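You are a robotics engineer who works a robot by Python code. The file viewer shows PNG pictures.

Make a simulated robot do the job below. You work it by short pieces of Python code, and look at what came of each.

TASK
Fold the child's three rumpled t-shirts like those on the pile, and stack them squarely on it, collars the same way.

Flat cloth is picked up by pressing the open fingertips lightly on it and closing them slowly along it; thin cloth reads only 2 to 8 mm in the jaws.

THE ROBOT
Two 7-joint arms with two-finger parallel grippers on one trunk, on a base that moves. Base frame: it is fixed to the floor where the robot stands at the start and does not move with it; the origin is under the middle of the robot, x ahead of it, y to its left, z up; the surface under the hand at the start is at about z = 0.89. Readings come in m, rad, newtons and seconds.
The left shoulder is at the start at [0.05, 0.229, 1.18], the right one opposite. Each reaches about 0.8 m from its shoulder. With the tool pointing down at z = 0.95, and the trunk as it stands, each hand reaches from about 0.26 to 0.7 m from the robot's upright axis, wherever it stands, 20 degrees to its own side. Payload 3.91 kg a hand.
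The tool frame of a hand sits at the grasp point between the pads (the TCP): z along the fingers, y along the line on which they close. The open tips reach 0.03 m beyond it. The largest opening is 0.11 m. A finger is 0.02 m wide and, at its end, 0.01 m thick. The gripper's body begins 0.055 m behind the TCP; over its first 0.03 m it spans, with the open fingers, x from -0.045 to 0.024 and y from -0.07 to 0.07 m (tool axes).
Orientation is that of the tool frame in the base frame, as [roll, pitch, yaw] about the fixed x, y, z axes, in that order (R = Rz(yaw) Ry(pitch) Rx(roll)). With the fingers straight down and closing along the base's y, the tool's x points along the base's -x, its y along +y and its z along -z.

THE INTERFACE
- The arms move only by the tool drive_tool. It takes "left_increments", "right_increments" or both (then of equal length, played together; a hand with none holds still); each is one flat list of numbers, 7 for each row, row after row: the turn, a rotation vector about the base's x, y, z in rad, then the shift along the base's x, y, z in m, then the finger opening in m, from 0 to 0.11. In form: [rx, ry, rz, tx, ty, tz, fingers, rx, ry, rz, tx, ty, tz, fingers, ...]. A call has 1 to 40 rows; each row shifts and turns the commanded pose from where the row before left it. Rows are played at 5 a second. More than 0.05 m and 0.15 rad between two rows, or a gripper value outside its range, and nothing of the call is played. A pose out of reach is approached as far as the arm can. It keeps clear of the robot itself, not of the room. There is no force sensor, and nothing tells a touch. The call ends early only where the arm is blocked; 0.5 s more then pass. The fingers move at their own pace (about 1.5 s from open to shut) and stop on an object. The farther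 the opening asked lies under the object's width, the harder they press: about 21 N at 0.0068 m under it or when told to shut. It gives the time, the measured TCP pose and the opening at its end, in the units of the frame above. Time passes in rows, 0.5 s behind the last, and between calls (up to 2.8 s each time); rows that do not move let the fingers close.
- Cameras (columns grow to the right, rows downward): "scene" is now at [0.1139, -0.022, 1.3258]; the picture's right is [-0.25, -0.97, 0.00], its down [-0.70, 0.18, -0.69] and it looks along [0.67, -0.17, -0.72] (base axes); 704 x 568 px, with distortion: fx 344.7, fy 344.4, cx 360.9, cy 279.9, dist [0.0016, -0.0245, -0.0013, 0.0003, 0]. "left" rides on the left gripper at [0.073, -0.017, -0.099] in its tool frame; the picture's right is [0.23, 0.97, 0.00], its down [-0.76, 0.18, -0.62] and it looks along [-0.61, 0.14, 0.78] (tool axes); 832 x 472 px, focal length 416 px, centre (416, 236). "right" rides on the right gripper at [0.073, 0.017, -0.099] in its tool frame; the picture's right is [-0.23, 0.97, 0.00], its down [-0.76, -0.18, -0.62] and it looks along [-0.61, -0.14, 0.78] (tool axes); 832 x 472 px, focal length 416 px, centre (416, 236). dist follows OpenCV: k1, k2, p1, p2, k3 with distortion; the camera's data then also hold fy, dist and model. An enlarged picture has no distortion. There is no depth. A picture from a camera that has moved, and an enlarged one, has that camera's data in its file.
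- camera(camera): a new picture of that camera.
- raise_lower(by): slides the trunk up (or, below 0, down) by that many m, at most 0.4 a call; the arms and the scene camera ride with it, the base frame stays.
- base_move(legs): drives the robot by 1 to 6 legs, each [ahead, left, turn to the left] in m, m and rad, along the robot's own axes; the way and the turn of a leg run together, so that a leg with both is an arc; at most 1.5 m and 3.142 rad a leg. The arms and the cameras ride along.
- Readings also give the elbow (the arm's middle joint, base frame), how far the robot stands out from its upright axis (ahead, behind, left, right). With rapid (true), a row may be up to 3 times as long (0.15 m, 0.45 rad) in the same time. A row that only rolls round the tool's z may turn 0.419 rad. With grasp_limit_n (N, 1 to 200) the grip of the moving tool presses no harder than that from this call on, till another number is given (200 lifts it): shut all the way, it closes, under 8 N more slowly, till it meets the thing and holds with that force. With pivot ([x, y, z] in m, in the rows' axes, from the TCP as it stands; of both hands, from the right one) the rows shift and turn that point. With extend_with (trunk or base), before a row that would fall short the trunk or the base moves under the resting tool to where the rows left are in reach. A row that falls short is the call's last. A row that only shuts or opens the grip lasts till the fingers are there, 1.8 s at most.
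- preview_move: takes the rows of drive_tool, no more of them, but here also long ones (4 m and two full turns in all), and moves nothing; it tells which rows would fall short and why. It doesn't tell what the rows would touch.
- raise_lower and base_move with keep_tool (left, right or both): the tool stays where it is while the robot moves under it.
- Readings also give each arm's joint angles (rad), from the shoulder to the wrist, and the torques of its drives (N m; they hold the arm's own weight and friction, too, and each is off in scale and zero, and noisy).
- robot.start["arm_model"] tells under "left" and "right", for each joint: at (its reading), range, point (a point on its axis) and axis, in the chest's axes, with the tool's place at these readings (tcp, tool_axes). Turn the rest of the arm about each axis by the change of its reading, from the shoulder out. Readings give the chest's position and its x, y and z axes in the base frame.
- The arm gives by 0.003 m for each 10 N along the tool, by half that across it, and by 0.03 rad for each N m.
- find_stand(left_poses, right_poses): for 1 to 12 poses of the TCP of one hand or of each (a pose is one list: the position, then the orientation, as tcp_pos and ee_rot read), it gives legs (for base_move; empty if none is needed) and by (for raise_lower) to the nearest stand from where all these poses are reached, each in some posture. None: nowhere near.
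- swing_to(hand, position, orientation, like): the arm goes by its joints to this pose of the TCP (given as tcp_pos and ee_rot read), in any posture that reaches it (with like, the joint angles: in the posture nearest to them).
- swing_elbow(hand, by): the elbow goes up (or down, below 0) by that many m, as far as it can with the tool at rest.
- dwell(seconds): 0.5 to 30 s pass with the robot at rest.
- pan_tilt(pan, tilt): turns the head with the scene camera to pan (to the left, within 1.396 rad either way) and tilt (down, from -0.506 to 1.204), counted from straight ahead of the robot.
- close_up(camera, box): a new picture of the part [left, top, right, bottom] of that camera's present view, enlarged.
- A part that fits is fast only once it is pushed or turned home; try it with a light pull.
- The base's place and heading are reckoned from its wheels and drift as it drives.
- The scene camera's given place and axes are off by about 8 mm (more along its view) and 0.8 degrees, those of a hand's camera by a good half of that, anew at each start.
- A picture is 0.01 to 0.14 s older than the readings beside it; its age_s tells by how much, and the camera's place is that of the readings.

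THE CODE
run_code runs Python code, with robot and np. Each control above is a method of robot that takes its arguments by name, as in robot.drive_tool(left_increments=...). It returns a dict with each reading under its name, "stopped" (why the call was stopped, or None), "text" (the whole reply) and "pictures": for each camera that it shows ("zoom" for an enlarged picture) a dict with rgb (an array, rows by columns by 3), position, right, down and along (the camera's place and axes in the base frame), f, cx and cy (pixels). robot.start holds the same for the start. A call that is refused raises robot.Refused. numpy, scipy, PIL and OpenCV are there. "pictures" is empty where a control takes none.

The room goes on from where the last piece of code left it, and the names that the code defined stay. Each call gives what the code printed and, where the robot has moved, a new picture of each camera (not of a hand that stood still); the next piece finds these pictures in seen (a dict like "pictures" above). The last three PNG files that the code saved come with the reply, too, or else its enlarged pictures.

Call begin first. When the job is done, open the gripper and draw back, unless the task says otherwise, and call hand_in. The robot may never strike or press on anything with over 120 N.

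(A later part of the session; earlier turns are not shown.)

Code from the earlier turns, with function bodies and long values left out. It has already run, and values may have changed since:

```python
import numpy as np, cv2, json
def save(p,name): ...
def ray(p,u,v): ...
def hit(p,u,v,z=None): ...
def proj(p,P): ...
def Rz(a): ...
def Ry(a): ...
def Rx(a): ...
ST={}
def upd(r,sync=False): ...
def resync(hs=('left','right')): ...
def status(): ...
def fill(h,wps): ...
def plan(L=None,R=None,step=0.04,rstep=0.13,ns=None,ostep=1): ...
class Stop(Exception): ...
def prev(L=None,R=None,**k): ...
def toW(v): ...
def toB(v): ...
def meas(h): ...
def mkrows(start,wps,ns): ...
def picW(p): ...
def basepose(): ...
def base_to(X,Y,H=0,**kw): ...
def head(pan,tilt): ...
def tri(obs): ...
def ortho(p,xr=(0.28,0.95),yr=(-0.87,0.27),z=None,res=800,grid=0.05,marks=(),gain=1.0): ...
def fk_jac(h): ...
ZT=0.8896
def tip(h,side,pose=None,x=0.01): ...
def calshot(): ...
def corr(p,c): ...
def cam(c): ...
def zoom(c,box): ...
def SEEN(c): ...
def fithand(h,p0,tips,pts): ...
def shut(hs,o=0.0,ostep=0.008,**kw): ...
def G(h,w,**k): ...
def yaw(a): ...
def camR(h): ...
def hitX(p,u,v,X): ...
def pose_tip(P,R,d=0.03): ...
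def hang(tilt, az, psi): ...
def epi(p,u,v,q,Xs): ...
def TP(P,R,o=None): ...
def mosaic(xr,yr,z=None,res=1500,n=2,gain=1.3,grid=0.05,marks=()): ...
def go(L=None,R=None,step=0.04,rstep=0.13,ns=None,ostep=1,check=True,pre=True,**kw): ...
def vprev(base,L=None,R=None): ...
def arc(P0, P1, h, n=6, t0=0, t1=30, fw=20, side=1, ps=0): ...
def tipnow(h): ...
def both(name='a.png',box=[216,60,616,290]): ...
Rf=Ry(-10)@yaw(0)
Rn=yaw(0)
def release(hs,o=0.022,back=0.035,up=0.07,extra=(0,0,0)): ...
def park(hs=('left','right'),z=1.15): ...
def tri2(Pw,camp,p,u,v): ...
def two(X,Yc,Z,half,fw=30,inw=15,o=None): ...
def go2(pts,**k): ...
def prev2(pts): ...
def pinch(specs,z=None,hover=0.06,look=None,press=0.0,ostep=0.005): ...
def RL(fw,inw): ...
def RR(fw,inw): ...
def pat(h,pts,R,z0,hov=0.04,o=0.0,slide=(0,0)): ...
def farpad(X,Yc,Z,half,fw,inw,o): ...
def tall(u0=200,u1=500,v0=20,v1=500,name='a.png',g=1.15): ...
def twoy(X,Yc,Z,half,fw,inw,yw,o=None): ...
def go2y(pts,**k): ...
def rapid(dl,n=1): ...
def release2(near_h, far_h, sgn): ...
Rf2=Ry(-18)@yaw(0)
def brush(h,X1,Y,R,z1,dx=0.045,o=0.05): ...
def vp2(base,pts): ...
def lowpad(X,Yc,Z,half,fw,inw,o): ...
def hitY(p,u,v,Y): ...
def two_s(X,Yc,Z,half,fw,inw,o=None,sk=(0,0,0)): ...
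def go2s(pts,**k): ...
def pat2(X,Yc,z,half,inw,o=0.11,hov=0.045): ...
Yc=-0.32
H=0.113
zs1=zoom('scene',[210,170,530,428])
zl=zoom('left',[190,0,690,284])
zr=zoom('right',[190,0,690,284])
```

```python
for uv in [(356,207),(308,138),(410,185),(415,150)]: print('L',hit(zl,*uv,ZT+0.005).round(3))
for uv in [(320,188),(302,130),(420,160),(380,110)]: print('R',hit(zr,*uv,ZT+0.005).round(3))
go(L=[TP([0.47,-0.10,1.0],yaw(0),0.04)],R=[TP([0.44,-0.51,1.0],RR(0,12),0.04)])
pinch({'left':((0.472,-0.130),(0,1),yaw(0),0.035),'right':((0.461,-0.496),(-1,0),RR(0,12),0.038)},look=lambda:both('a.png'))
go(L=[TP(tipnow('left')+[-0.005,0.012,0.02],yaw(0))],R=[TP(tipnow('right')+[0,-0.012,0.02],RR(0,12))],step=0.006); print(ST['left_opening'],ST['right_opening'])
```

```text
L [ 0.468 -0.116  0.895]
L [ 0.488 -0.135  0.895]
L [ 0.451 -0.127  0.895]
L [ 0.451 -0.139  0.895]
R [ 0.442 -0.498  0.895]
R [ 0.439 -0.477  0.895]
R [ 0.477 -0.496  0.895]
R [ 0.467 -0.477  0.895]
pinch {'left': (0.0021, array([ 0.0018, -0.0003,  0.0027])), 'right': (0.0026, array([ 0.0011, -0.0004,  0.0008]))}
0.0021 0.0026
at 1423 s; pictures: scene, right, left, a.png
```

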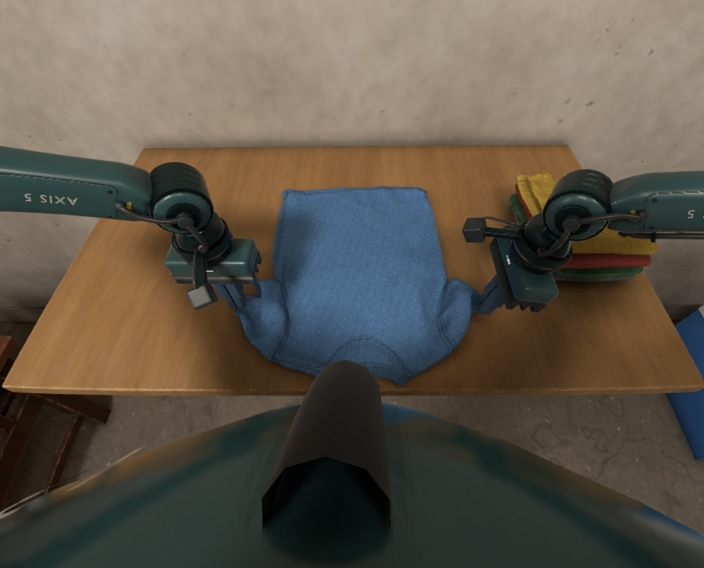

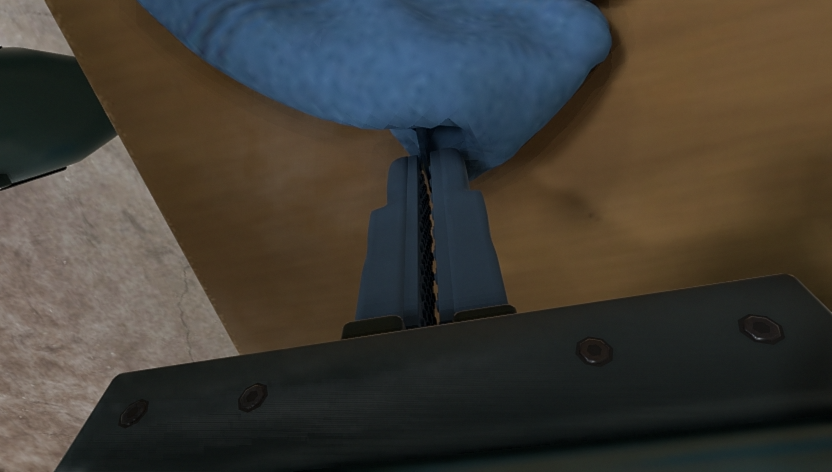

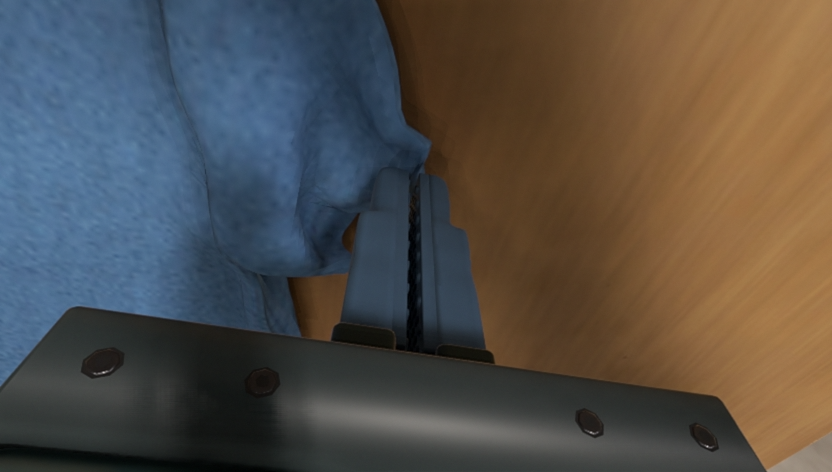

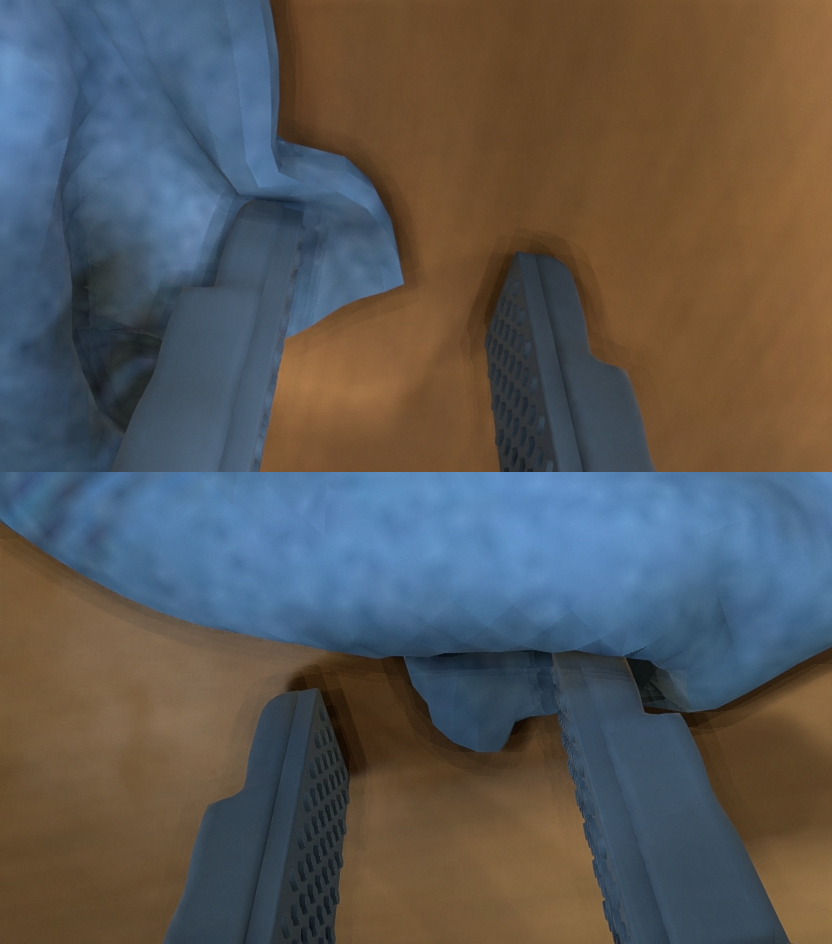

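```python
go(L=[TP([0.458,-0.10,0.92],yaw(0)),TP([0.452,-0.085,0.912],yaw(0))],R=[TP([0.452,-0.528,0.92],RR(3,6)),TP([0.448,-0.545,0.912],RR(4,4))],step=0.005)
zs1=zoom('scene',[200,180,520,438]); save(np.clip(zs1['rgb']*1.4,0,255).astype(np.uint8),'a.png')
```

```text
at 1425 s; pictures: scene, right, left, a.png
```

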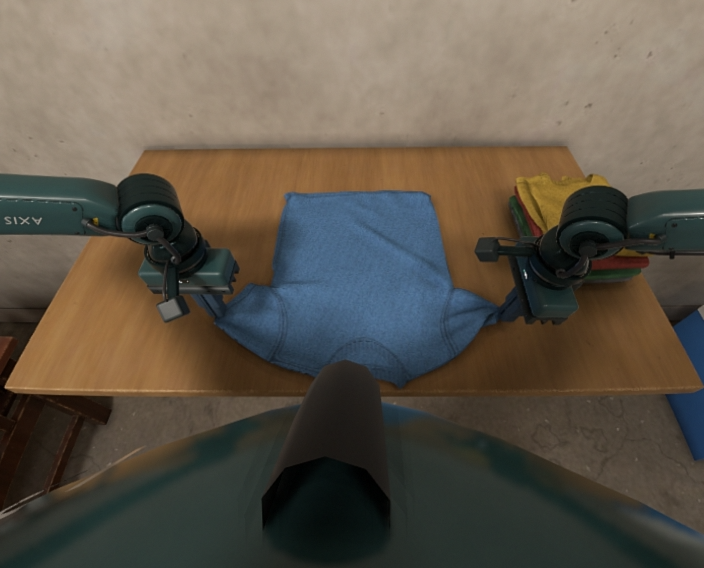

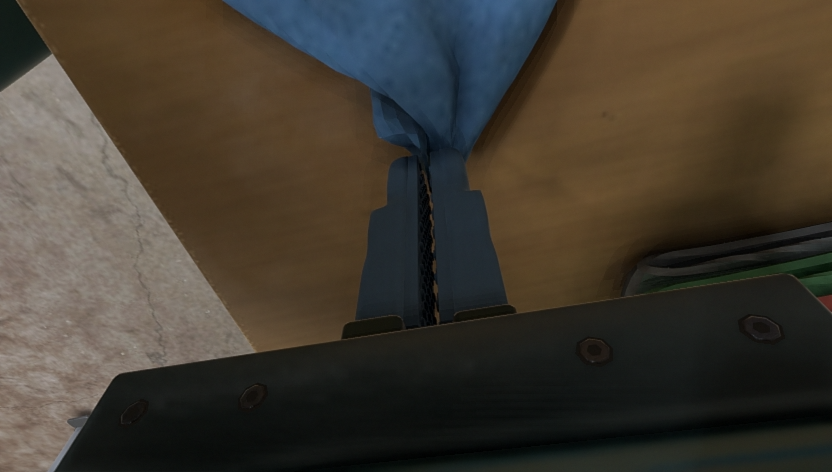

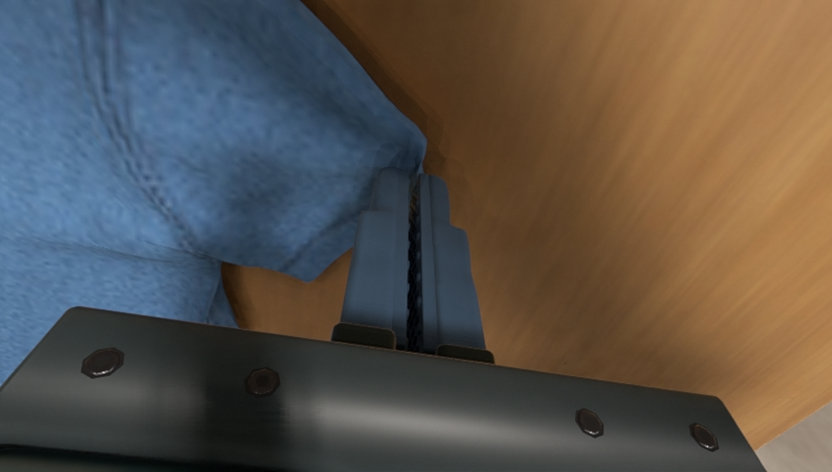

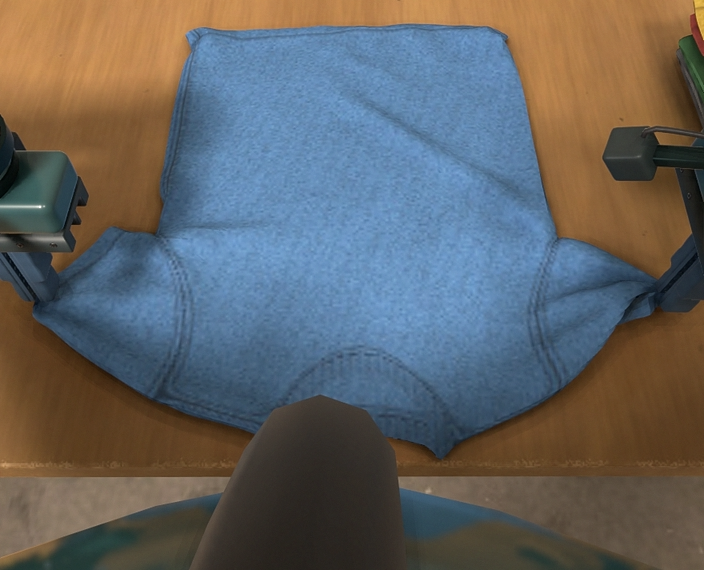

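```python
T=tipnow('left')
G('left',[TP(T+[0,-0.004,-0.006],Rx(-12)@yaw(0)),TP(T+[0,-0.004,-0.004],Rx(-12)@yaw(0),0.02),TP(T+[0,-0.004,-0.004],Rx(-12)@yaw(0)),TP(T+[0,0.02,0.012],Rx(-12)@yaw(0)),TP(T+[0,0.03,0.09],yaw(0))],ns=[2,3,1,4,3])
G('right',[TP([0.452,-0.525,0.955],RR(4,10)),TP([0.455,-0.515,0.975],Rz(30)@RR(4,10))],step=0.008)
zs1=zoom('scene',[400,230,560,359]); save(np.clip(zs1['rgb']*1.4,0,255).astype(np.uint8),'a.png')
```

```text
at 1432 s; pictures: scene, right, left, a.png
```

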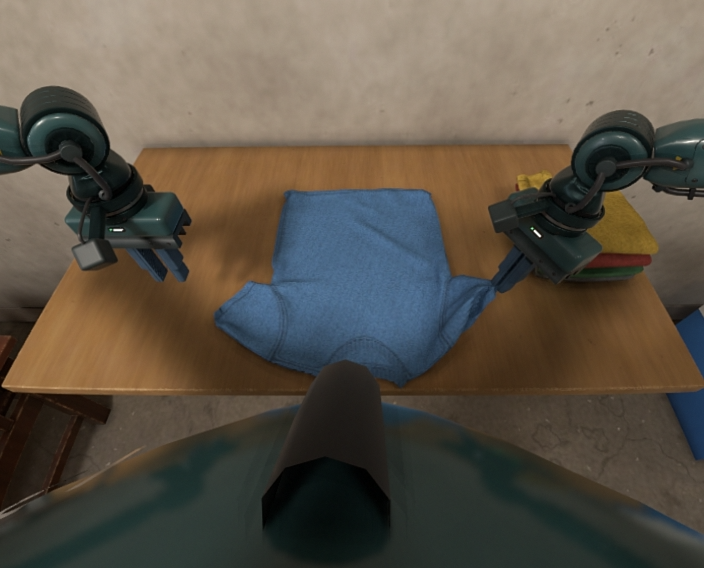

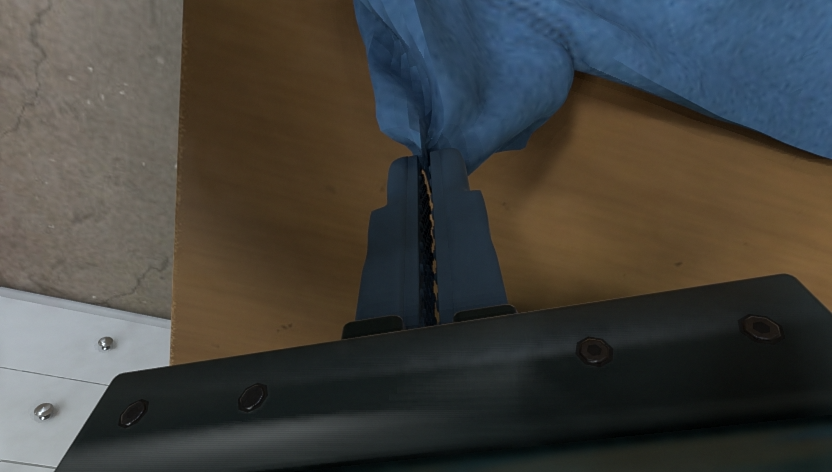

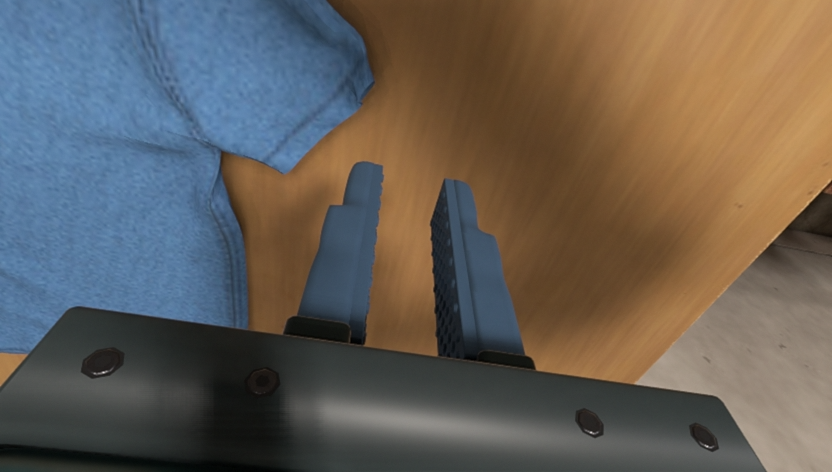

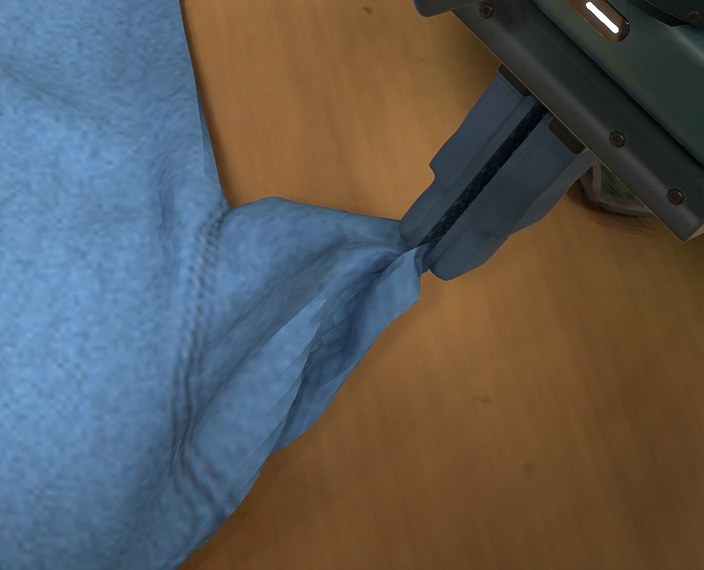

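```python
Rr=Rz(55)@RR(0,4)
w=[TP([0.452,-0.53,0.94],Rr),TP([0.448,-0.547,0.906],Rr)]
print(prev(R=w)); G('right',w,step=0.008)
T=tipnow('right')
G('right',[TP(T+[0,0,0.002],Rr,0.022),TP(T+[0,0,0.002],Rr),TP(T+[-0.012,-0.015,0.015],Rr),TP(T+[-0.012,-0.015,0.11],Rr,0.06)],ns=[3,1,4,3])
G('right',[TP([0.44,-0.55,1.02],RR(0,25),0.11)])
zr=zoom('right',[190,0,690,284]); save(np.clip(zr['rgb']*1.6,0,255).astype(np.uint8),'b.png')
zs1=zoom('scene',[400,250,560,379]); save(np.clip(zs1['rgb']*1.4,0,255).astype(np.uint8),'a.png')
```

```text
every row is in reach
at 1439 s; pictures: scene, right, b.png, a.png
```

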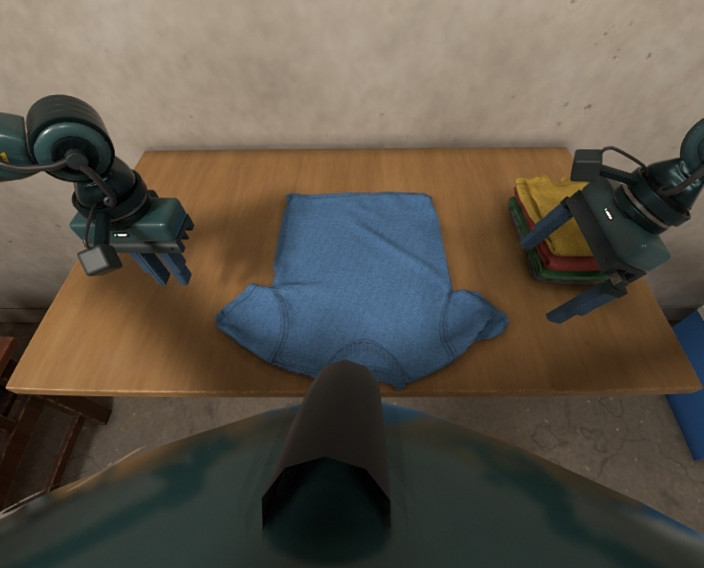

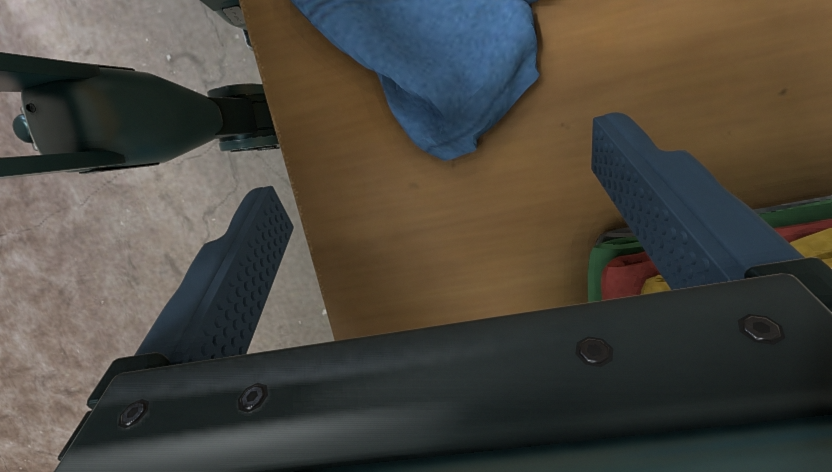

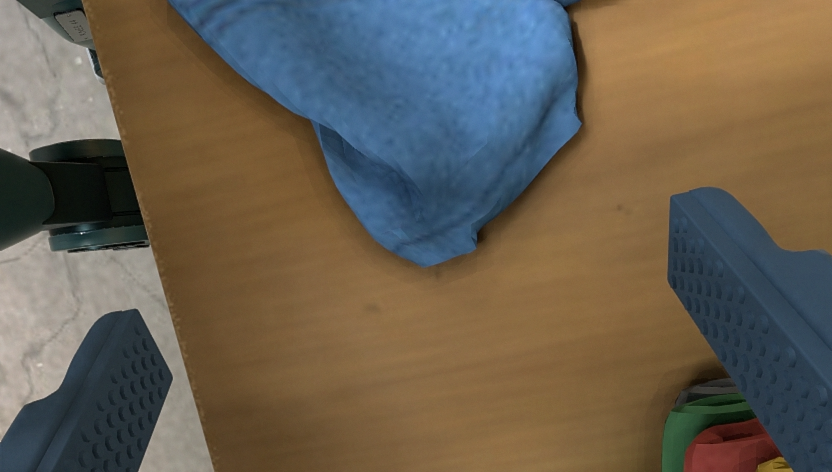

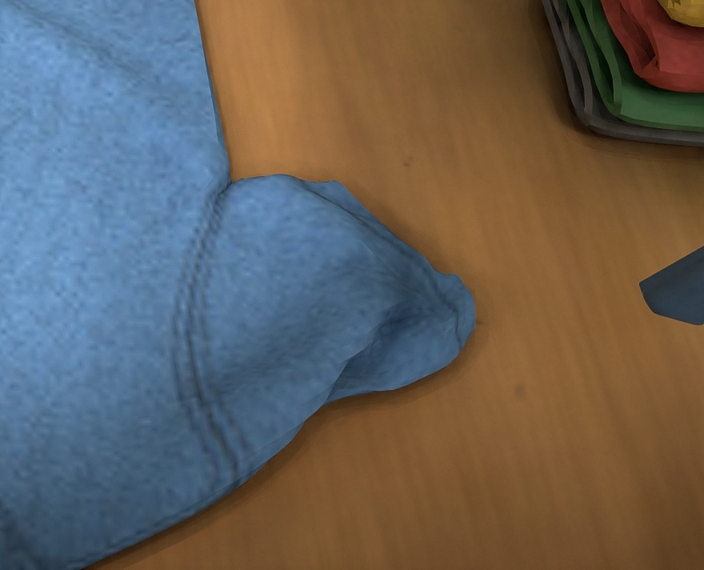

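```python
park()
base_to(0.0,-0.317,0); head(0,0.9)
save(mosaic((0.30,0.85),(-0.62,-0.02),z=ZT+0.004,gain=1.5),'m.png')
```

```text
base [-0.0009 -0.3188 -0.4279] None
at 1444 s; pictures: scene, right, left, m.png
```

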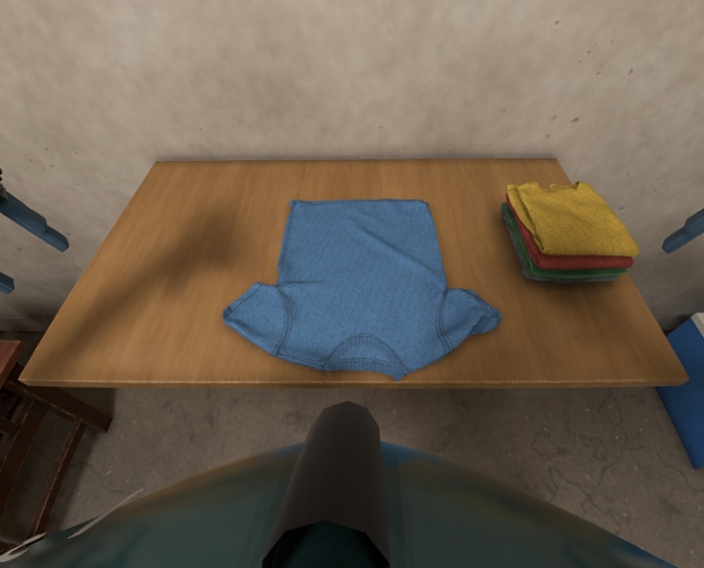

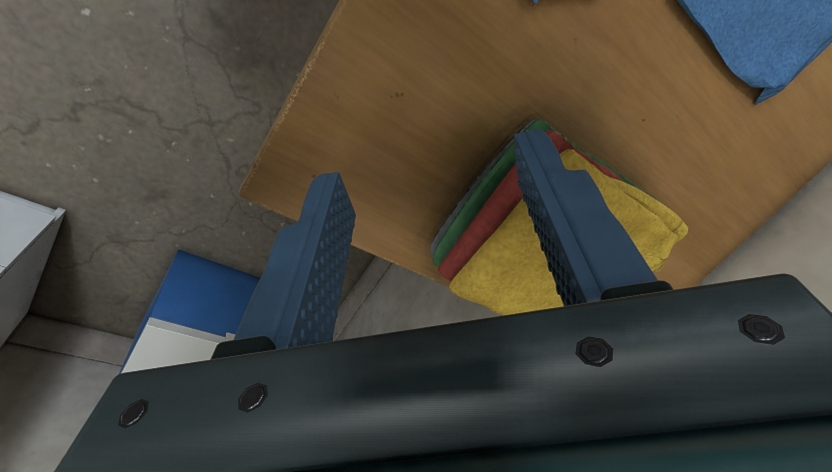

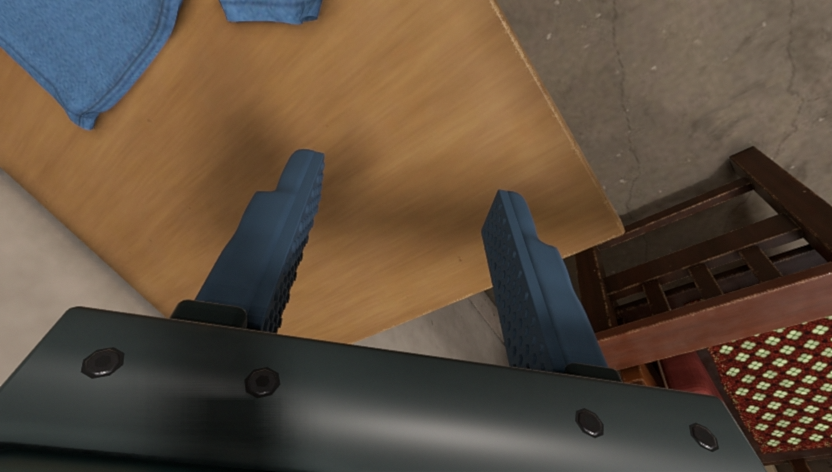

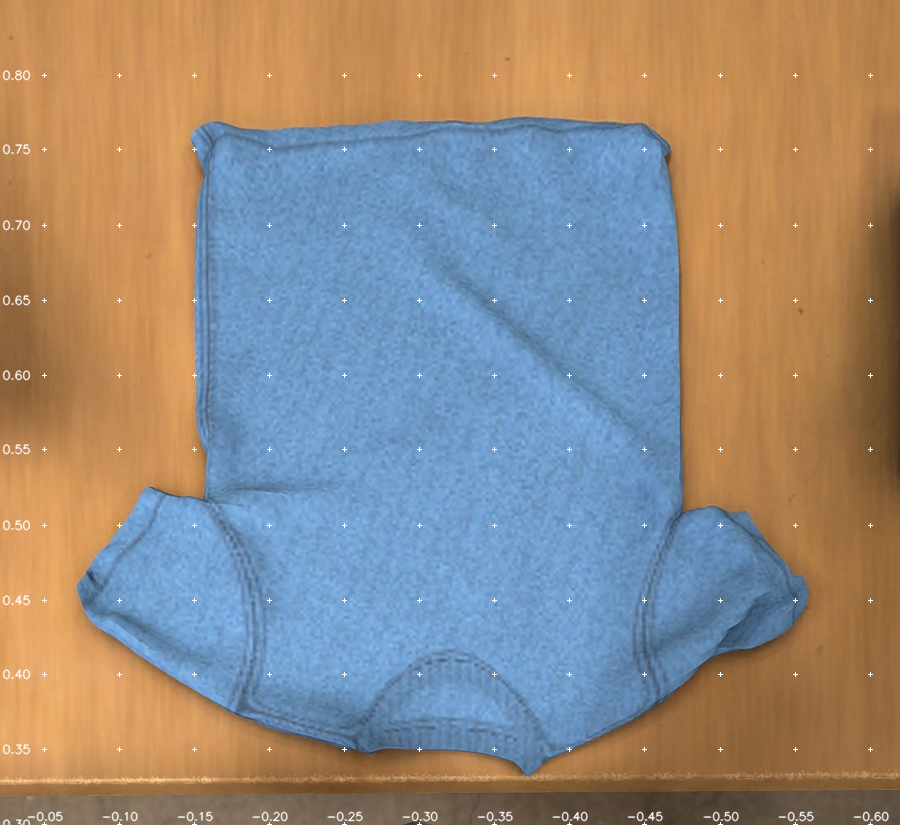

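```python
base_to(0.128,-0.375,-10.5); upd(robot.raise_lower(by=1.23-ST['chest position'][2]),True); head(0.17,0.92)
near=arc([0.445,-0.536,0.893],[0.449,-0.274,0.913],0.115,n=8,fw=0,t1=18,side=-1)
far=arc([0.752,-0.45,0.894],[0.752,-0.338,0.907],0.05,n=8,fw=18,t1=33,side=-1)
go(L=[TP([0.62,-0.30,1.08],Rf,0.04),TP([0.73,-0.45,0.98],Rf2,0.04)],R=[TP([0.45,-0.58,1.08],Rn,0.04),TP([0.445,-0.55,1.0],Rn,0.04)])
print(prev(R=[TP([0.445,-0.553,0.89],Rn)]+near[1:],L=[TP([0.745,-0.467,0.892],Rf2)]+far[1:])); status()
```

```text
base [  0.1281  -0.3716 -10.4547] None
right hand would fall short: row 9 (row 9: joint 2 at its end (1 is at the shoulder); short by 0.026 m and 0.017 rad; no clear posture reaches the last pose from here; it does with the base 0.071 m ahead and 0.071 to the left; it does with the tool turned by [0.209, 0.157, -0.052] rad about the base axes; with extend_with the robot looks for a place from which the rows are in reach)
left p [ 0.7213 -0.4495  1.008 ] err [ 0.0005  0.0005 -0.0005] rerr 0.007 open 0.04 q [ 1.68  0.14 -1.91  1.17 -1.65  1.21 -1.88] elb [ 0.51 -0.24  1.26]
right p [ 0.4456 -0.5493  1.0302] err [0.0006 0.0007 0.0002] rerr 0.007 open 0.0393 q [ 1.8   0.67 -1.86  2.2  -1.51  1.34 -1.83] elb [ 0.27 -0.86  1.29]
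t 1451.5 base [0.0907, -0.3828, -0.283] chest [0.0925, -0.3856, 1.2336]
at 1452 s; pictures: scene, right, left
```

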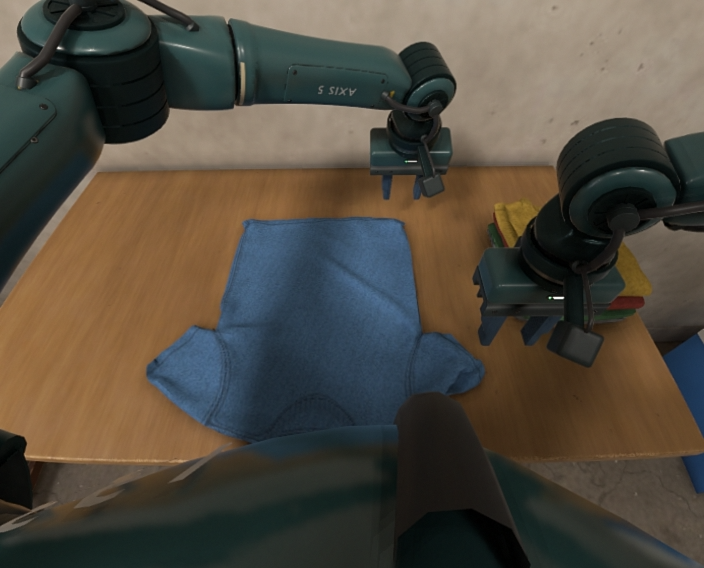

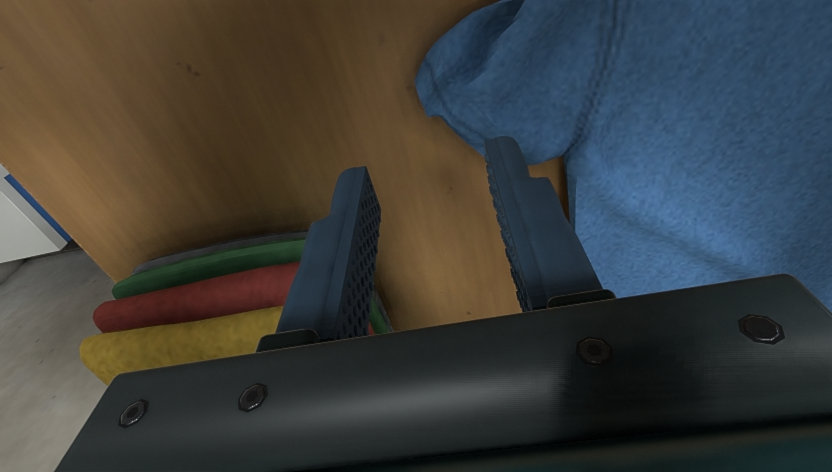

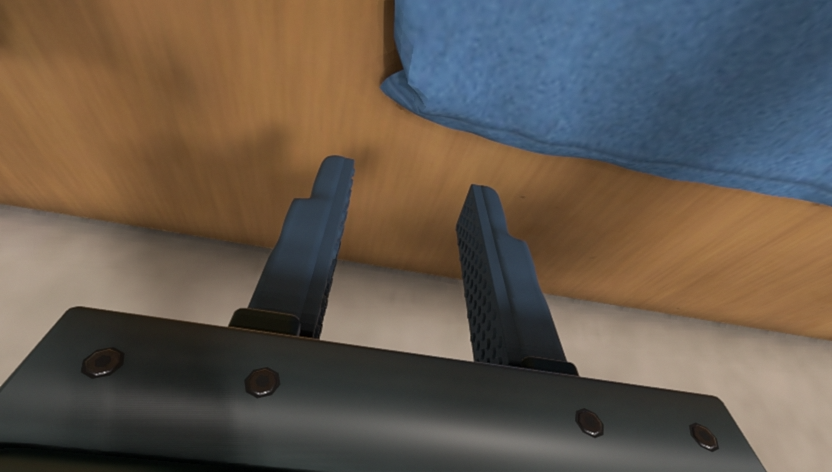

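```python
base_to(0.13,-0.342,-10.5,keep_tool='both')
near=arc([0.445,-0.536,0.893],[0.449,-0.274,0.913],0.115,n=8,fw=0,t1=14,side=-1)
t=prev(R=[TP([0.445,-0.553,0.89],Rn)]+near[1:],L=[TP([0.745,-0.467,0.892],Rf2)]+far[1:]); print(t)
if 'every row' in t:
    pinch({'right':((0.445,-0.538),(0,-1),Rn,0.04),'left':((0.744,-0.446),(0,-1),Rf2,0.042)},look=lambda:both('a.png'))
    both('b.png')
```

```text
base [  0.1302  -0.3456 -10.6266] None
every row is in reach
pinch {'right': (0.0023, array([-0.0004,  0.0006,  0.0019])), 'left': (0.0027, array([-0.0002, -0.0007,  0.0015]))}
at 1459 s; pictures: scene, right, left, a.png, b.png
```

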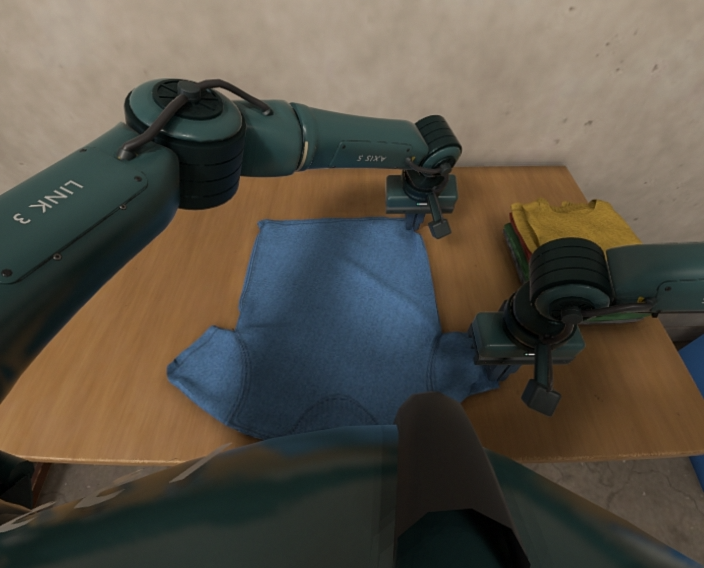

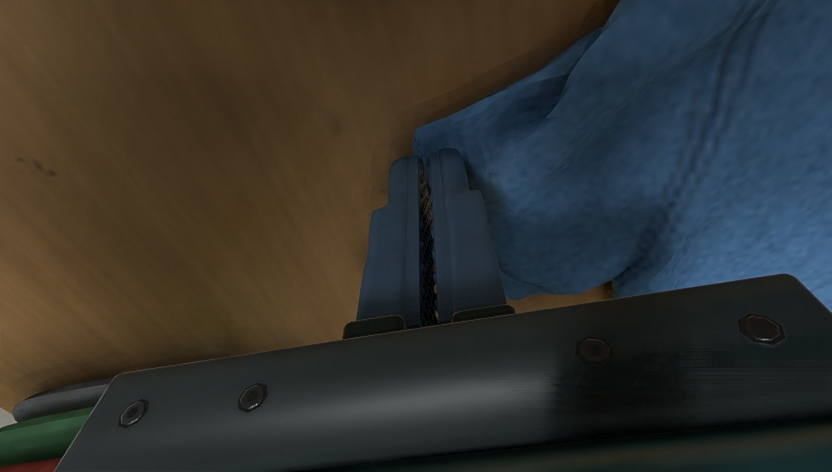

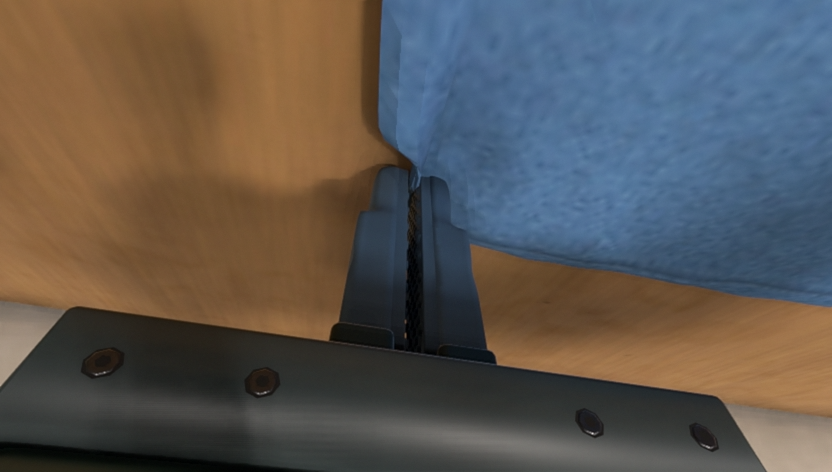

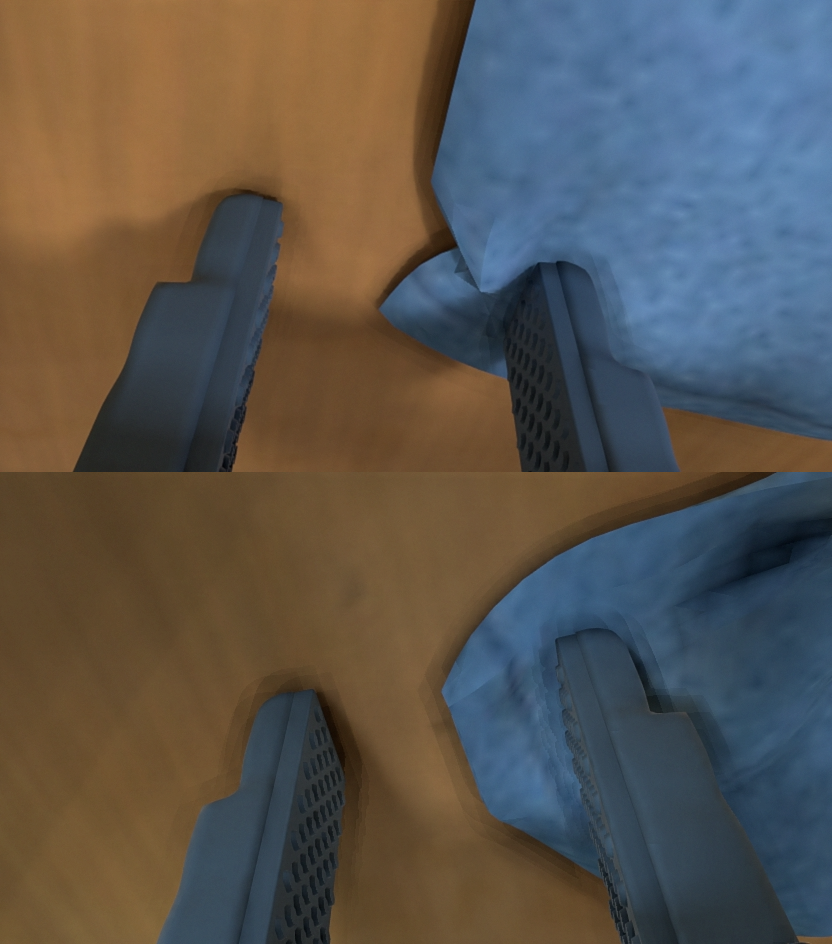

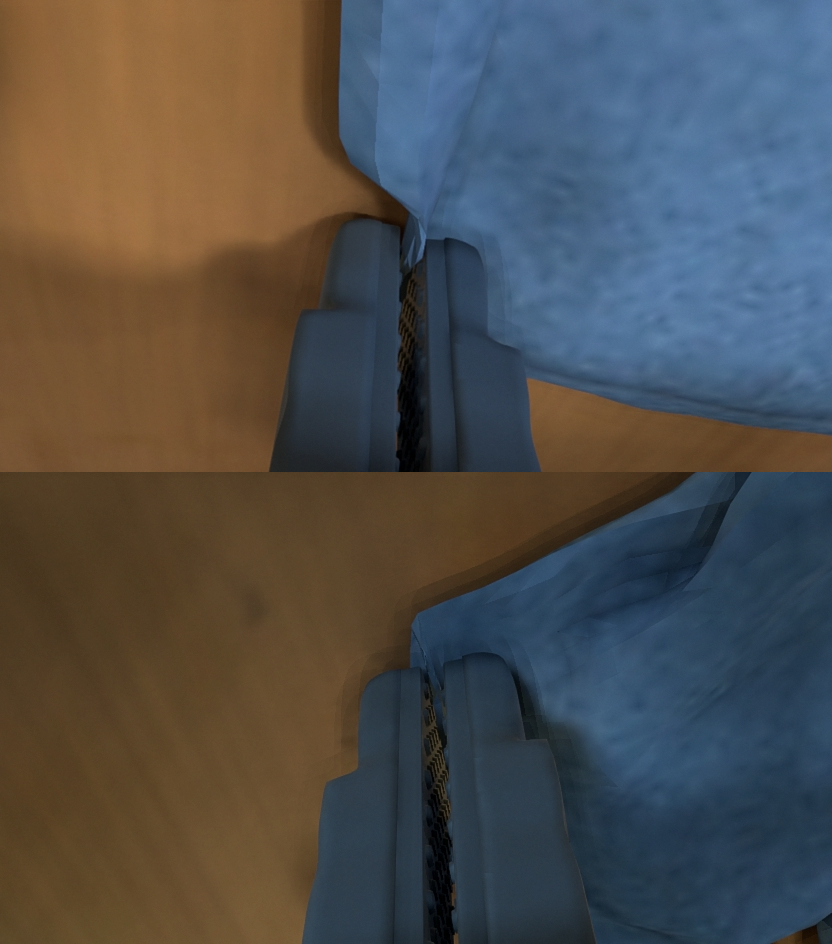

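```python
near=arc([0.445,-0.541,0.893],[0.449,-0.27,0.913],0.118,n=8,fw=0,t1=14,side=-1)
far=arc([0.753,-0.449,0.894],[0.753,-0.33,0.907],0.052,n=8,fw=18,t1=33,side=-1)
G('left',[TP([0.752,-0.449,0.898],Rf2)],step=0.004)
print(prev(R=near[1:],L=far[1:]))
go(R=near[1:],L=far[1:],ns=[3]*8)
s=cam('scene'); save(ortho([s],(0.30,0.85),(-0.55,-0.05),z=ZT+0.006,res=1300,gain=1.5),'m.png')
```

```text
every row is in reach
at 1465 s; pictures: scene, right, left, m.png
```

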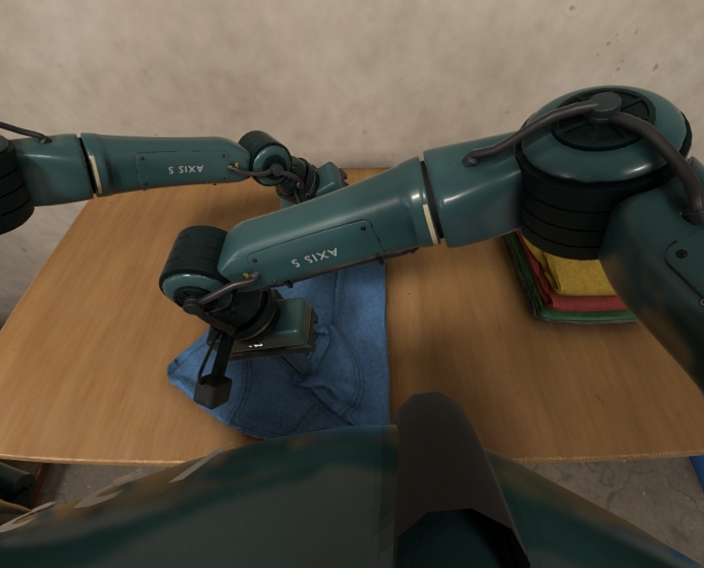

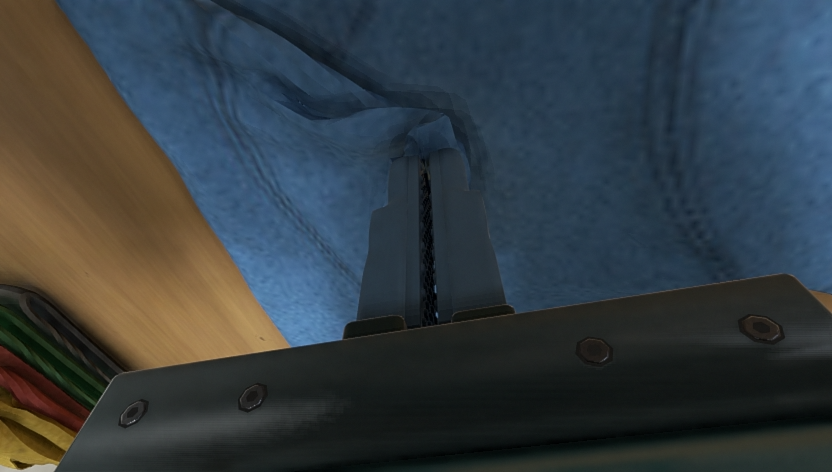

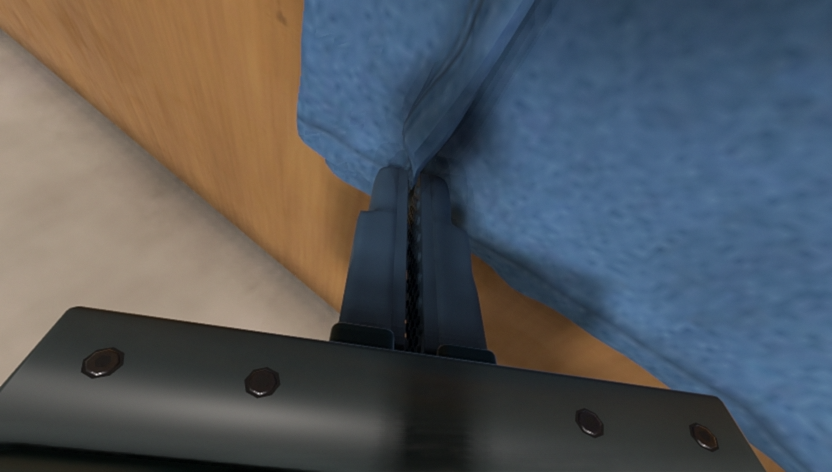

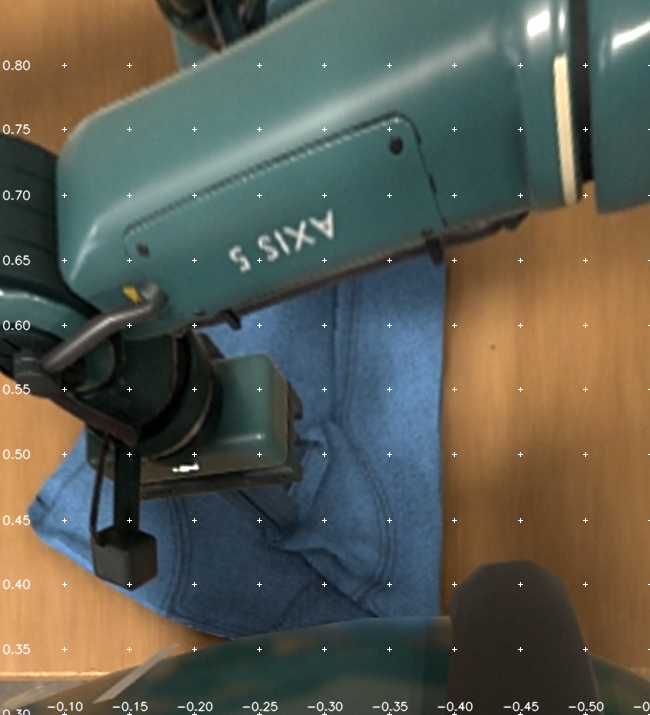

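```python
w=[TP([0.448,-0.295,0.95],Rx(-10)@yaw(0)),TP([0.447,-0.345,0.985],Rx(-6)@yaw(0)),TP([0.448,-0.312,0.96],Rx(-10)@yaw(0)),TP([0.451,-0.29,0.912],Rx(-14)@yaw(0))]
G('right',w,step=0.012)
s=cam('scene'); save(ortho([s],(0.30,0.85),(-0.55,-0.05),z=ZT+0.006,res=1300,gain=1.5),'m.png')
pl=cam('left'); print(hit(pl,300,130,ZT+0.008),hit(pl,305,10,ZT+0.008))
```

```text
[ 0.7724 -0.3897  0.8976] [ 0.7185 -0.3872  0.8976]
at 1470 s; pictures: scene, right, m.png
```

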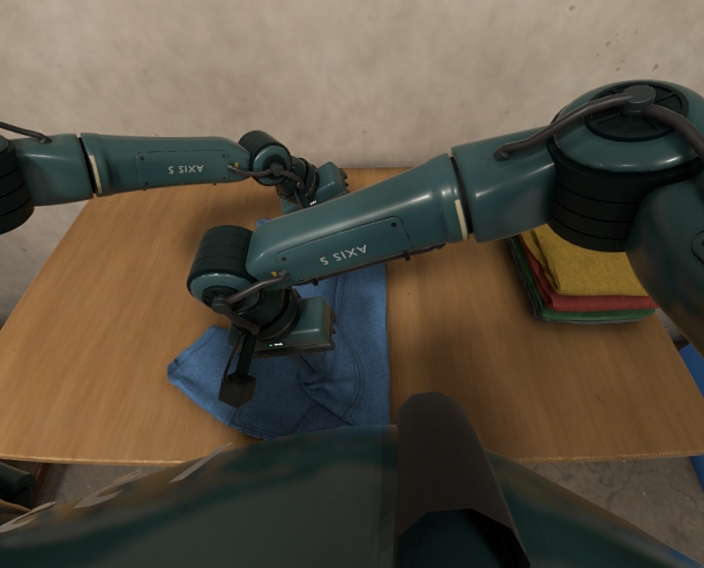

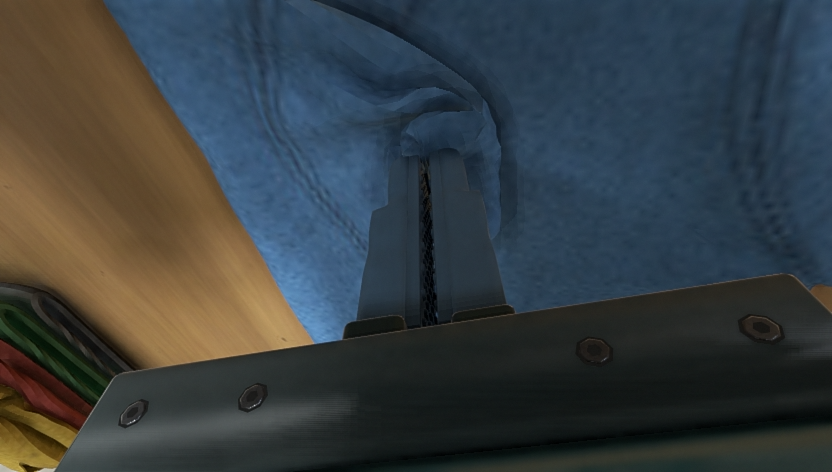

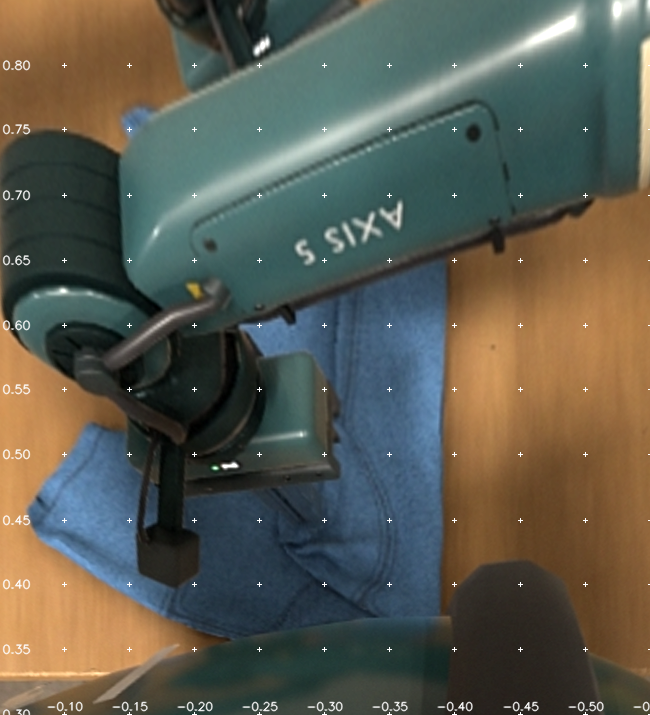

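```python
def circ(X,Yf,r,angs,fw,t1,side,zend):
    # ang: 0 = unfolded side, 180 = folded; side=-1: right flap
    out=[]
    for a in angs:
        s=a/180; out.append(TP([X,Yf+side*r*np.cos(np.radians(a)),0.893+r*0.93*np.sin(np.radians(a))+(zend-0.893)*s**2],Rx(side*t1*s)@Ry(-fw)@yaw(0)))
    return out
A=[160,130,100,70,40]
go(R=circ(0.448,-0.402,0.122,A,0,14,-1,0.912),L=circ(0.753,-0.393,0.056,A,18,33,-1,0.907),ns=[3]*5)
save(cam('scene')['rgb'],'a.png')
A=[65,90,115,140,160,180]
go(R=circ(0.449,-0.402,0.113,A,0,14,-1,0.912),L=circ(0.753,-0.393,0.055,A,18,33,-1,0.907),ns=[3]*6)
s=cam('scene'); save(ortho([s],(0.30,0.85),(-0.55,-0.05),z=ZT+0.006,res=1300,gain=1.5),'m.png')
pl=cam('left')
```

```text
at 1477 s; pictures: scene, left, a.png, m.png
```

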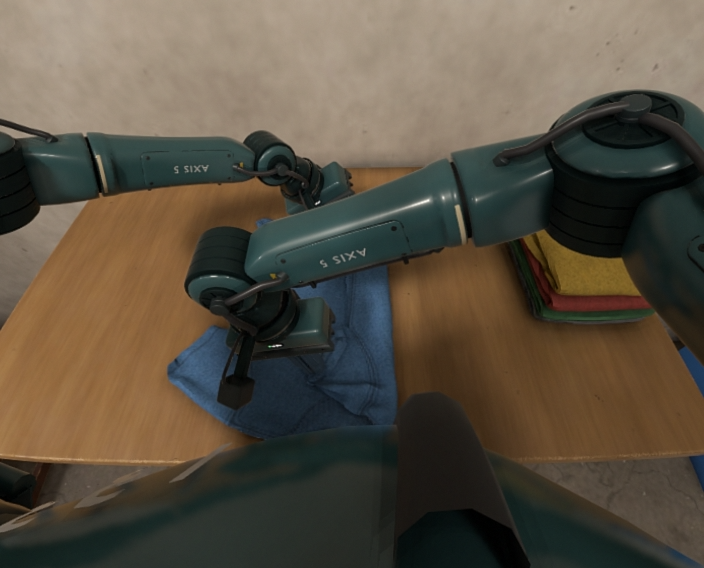

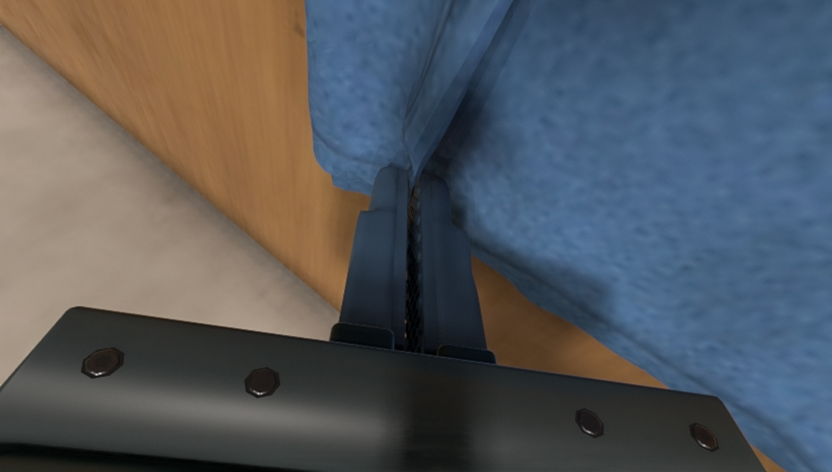

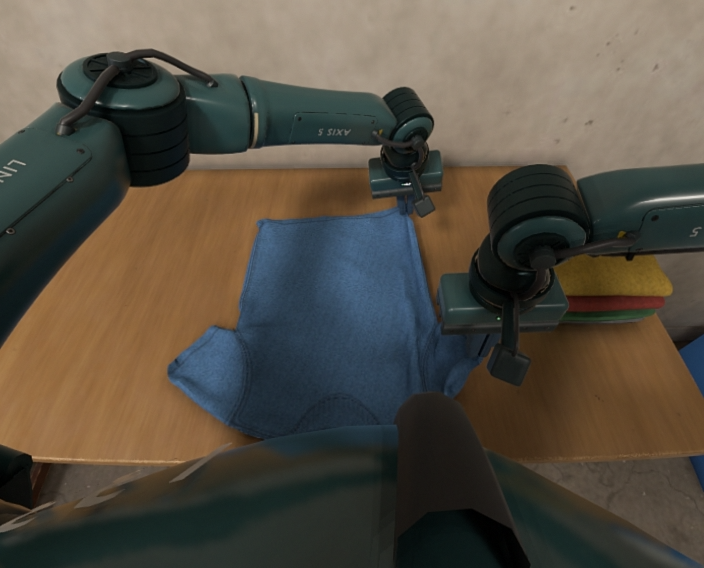

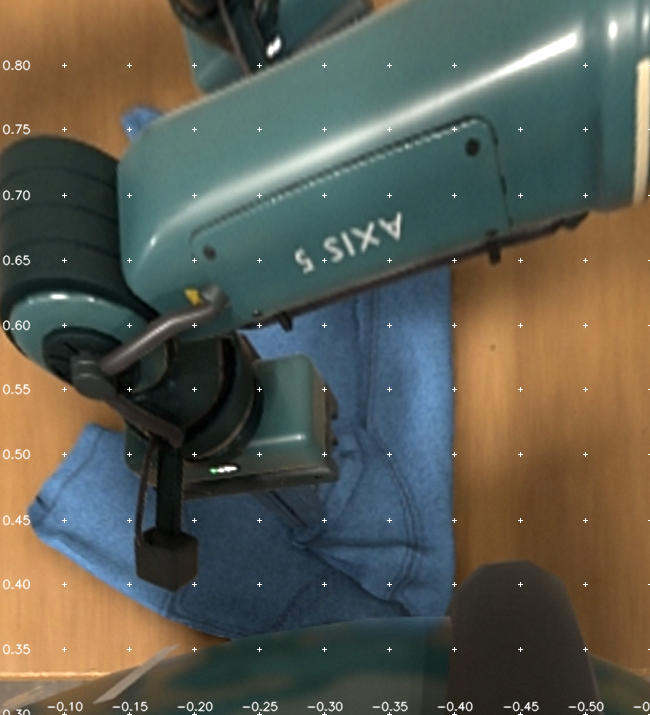

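```python
release2('right','left',+1)
go(R=[TP([0.45,-0.44,1.05],Rn)],L=[TP([0.66,-0.22,1.08],Rf)])
park()
base_to(0.04,-0.30,0); head(0,0.92)
save(mosaic((0.30,0.85),(-0.50,-0.02),z=ZT+0.006,gain=1.5),'m.png')
```

```text
base [ 0.0414 -0.3003  0.145 ] None
at 1490 s; pictures: scene, right, left, m.png
```

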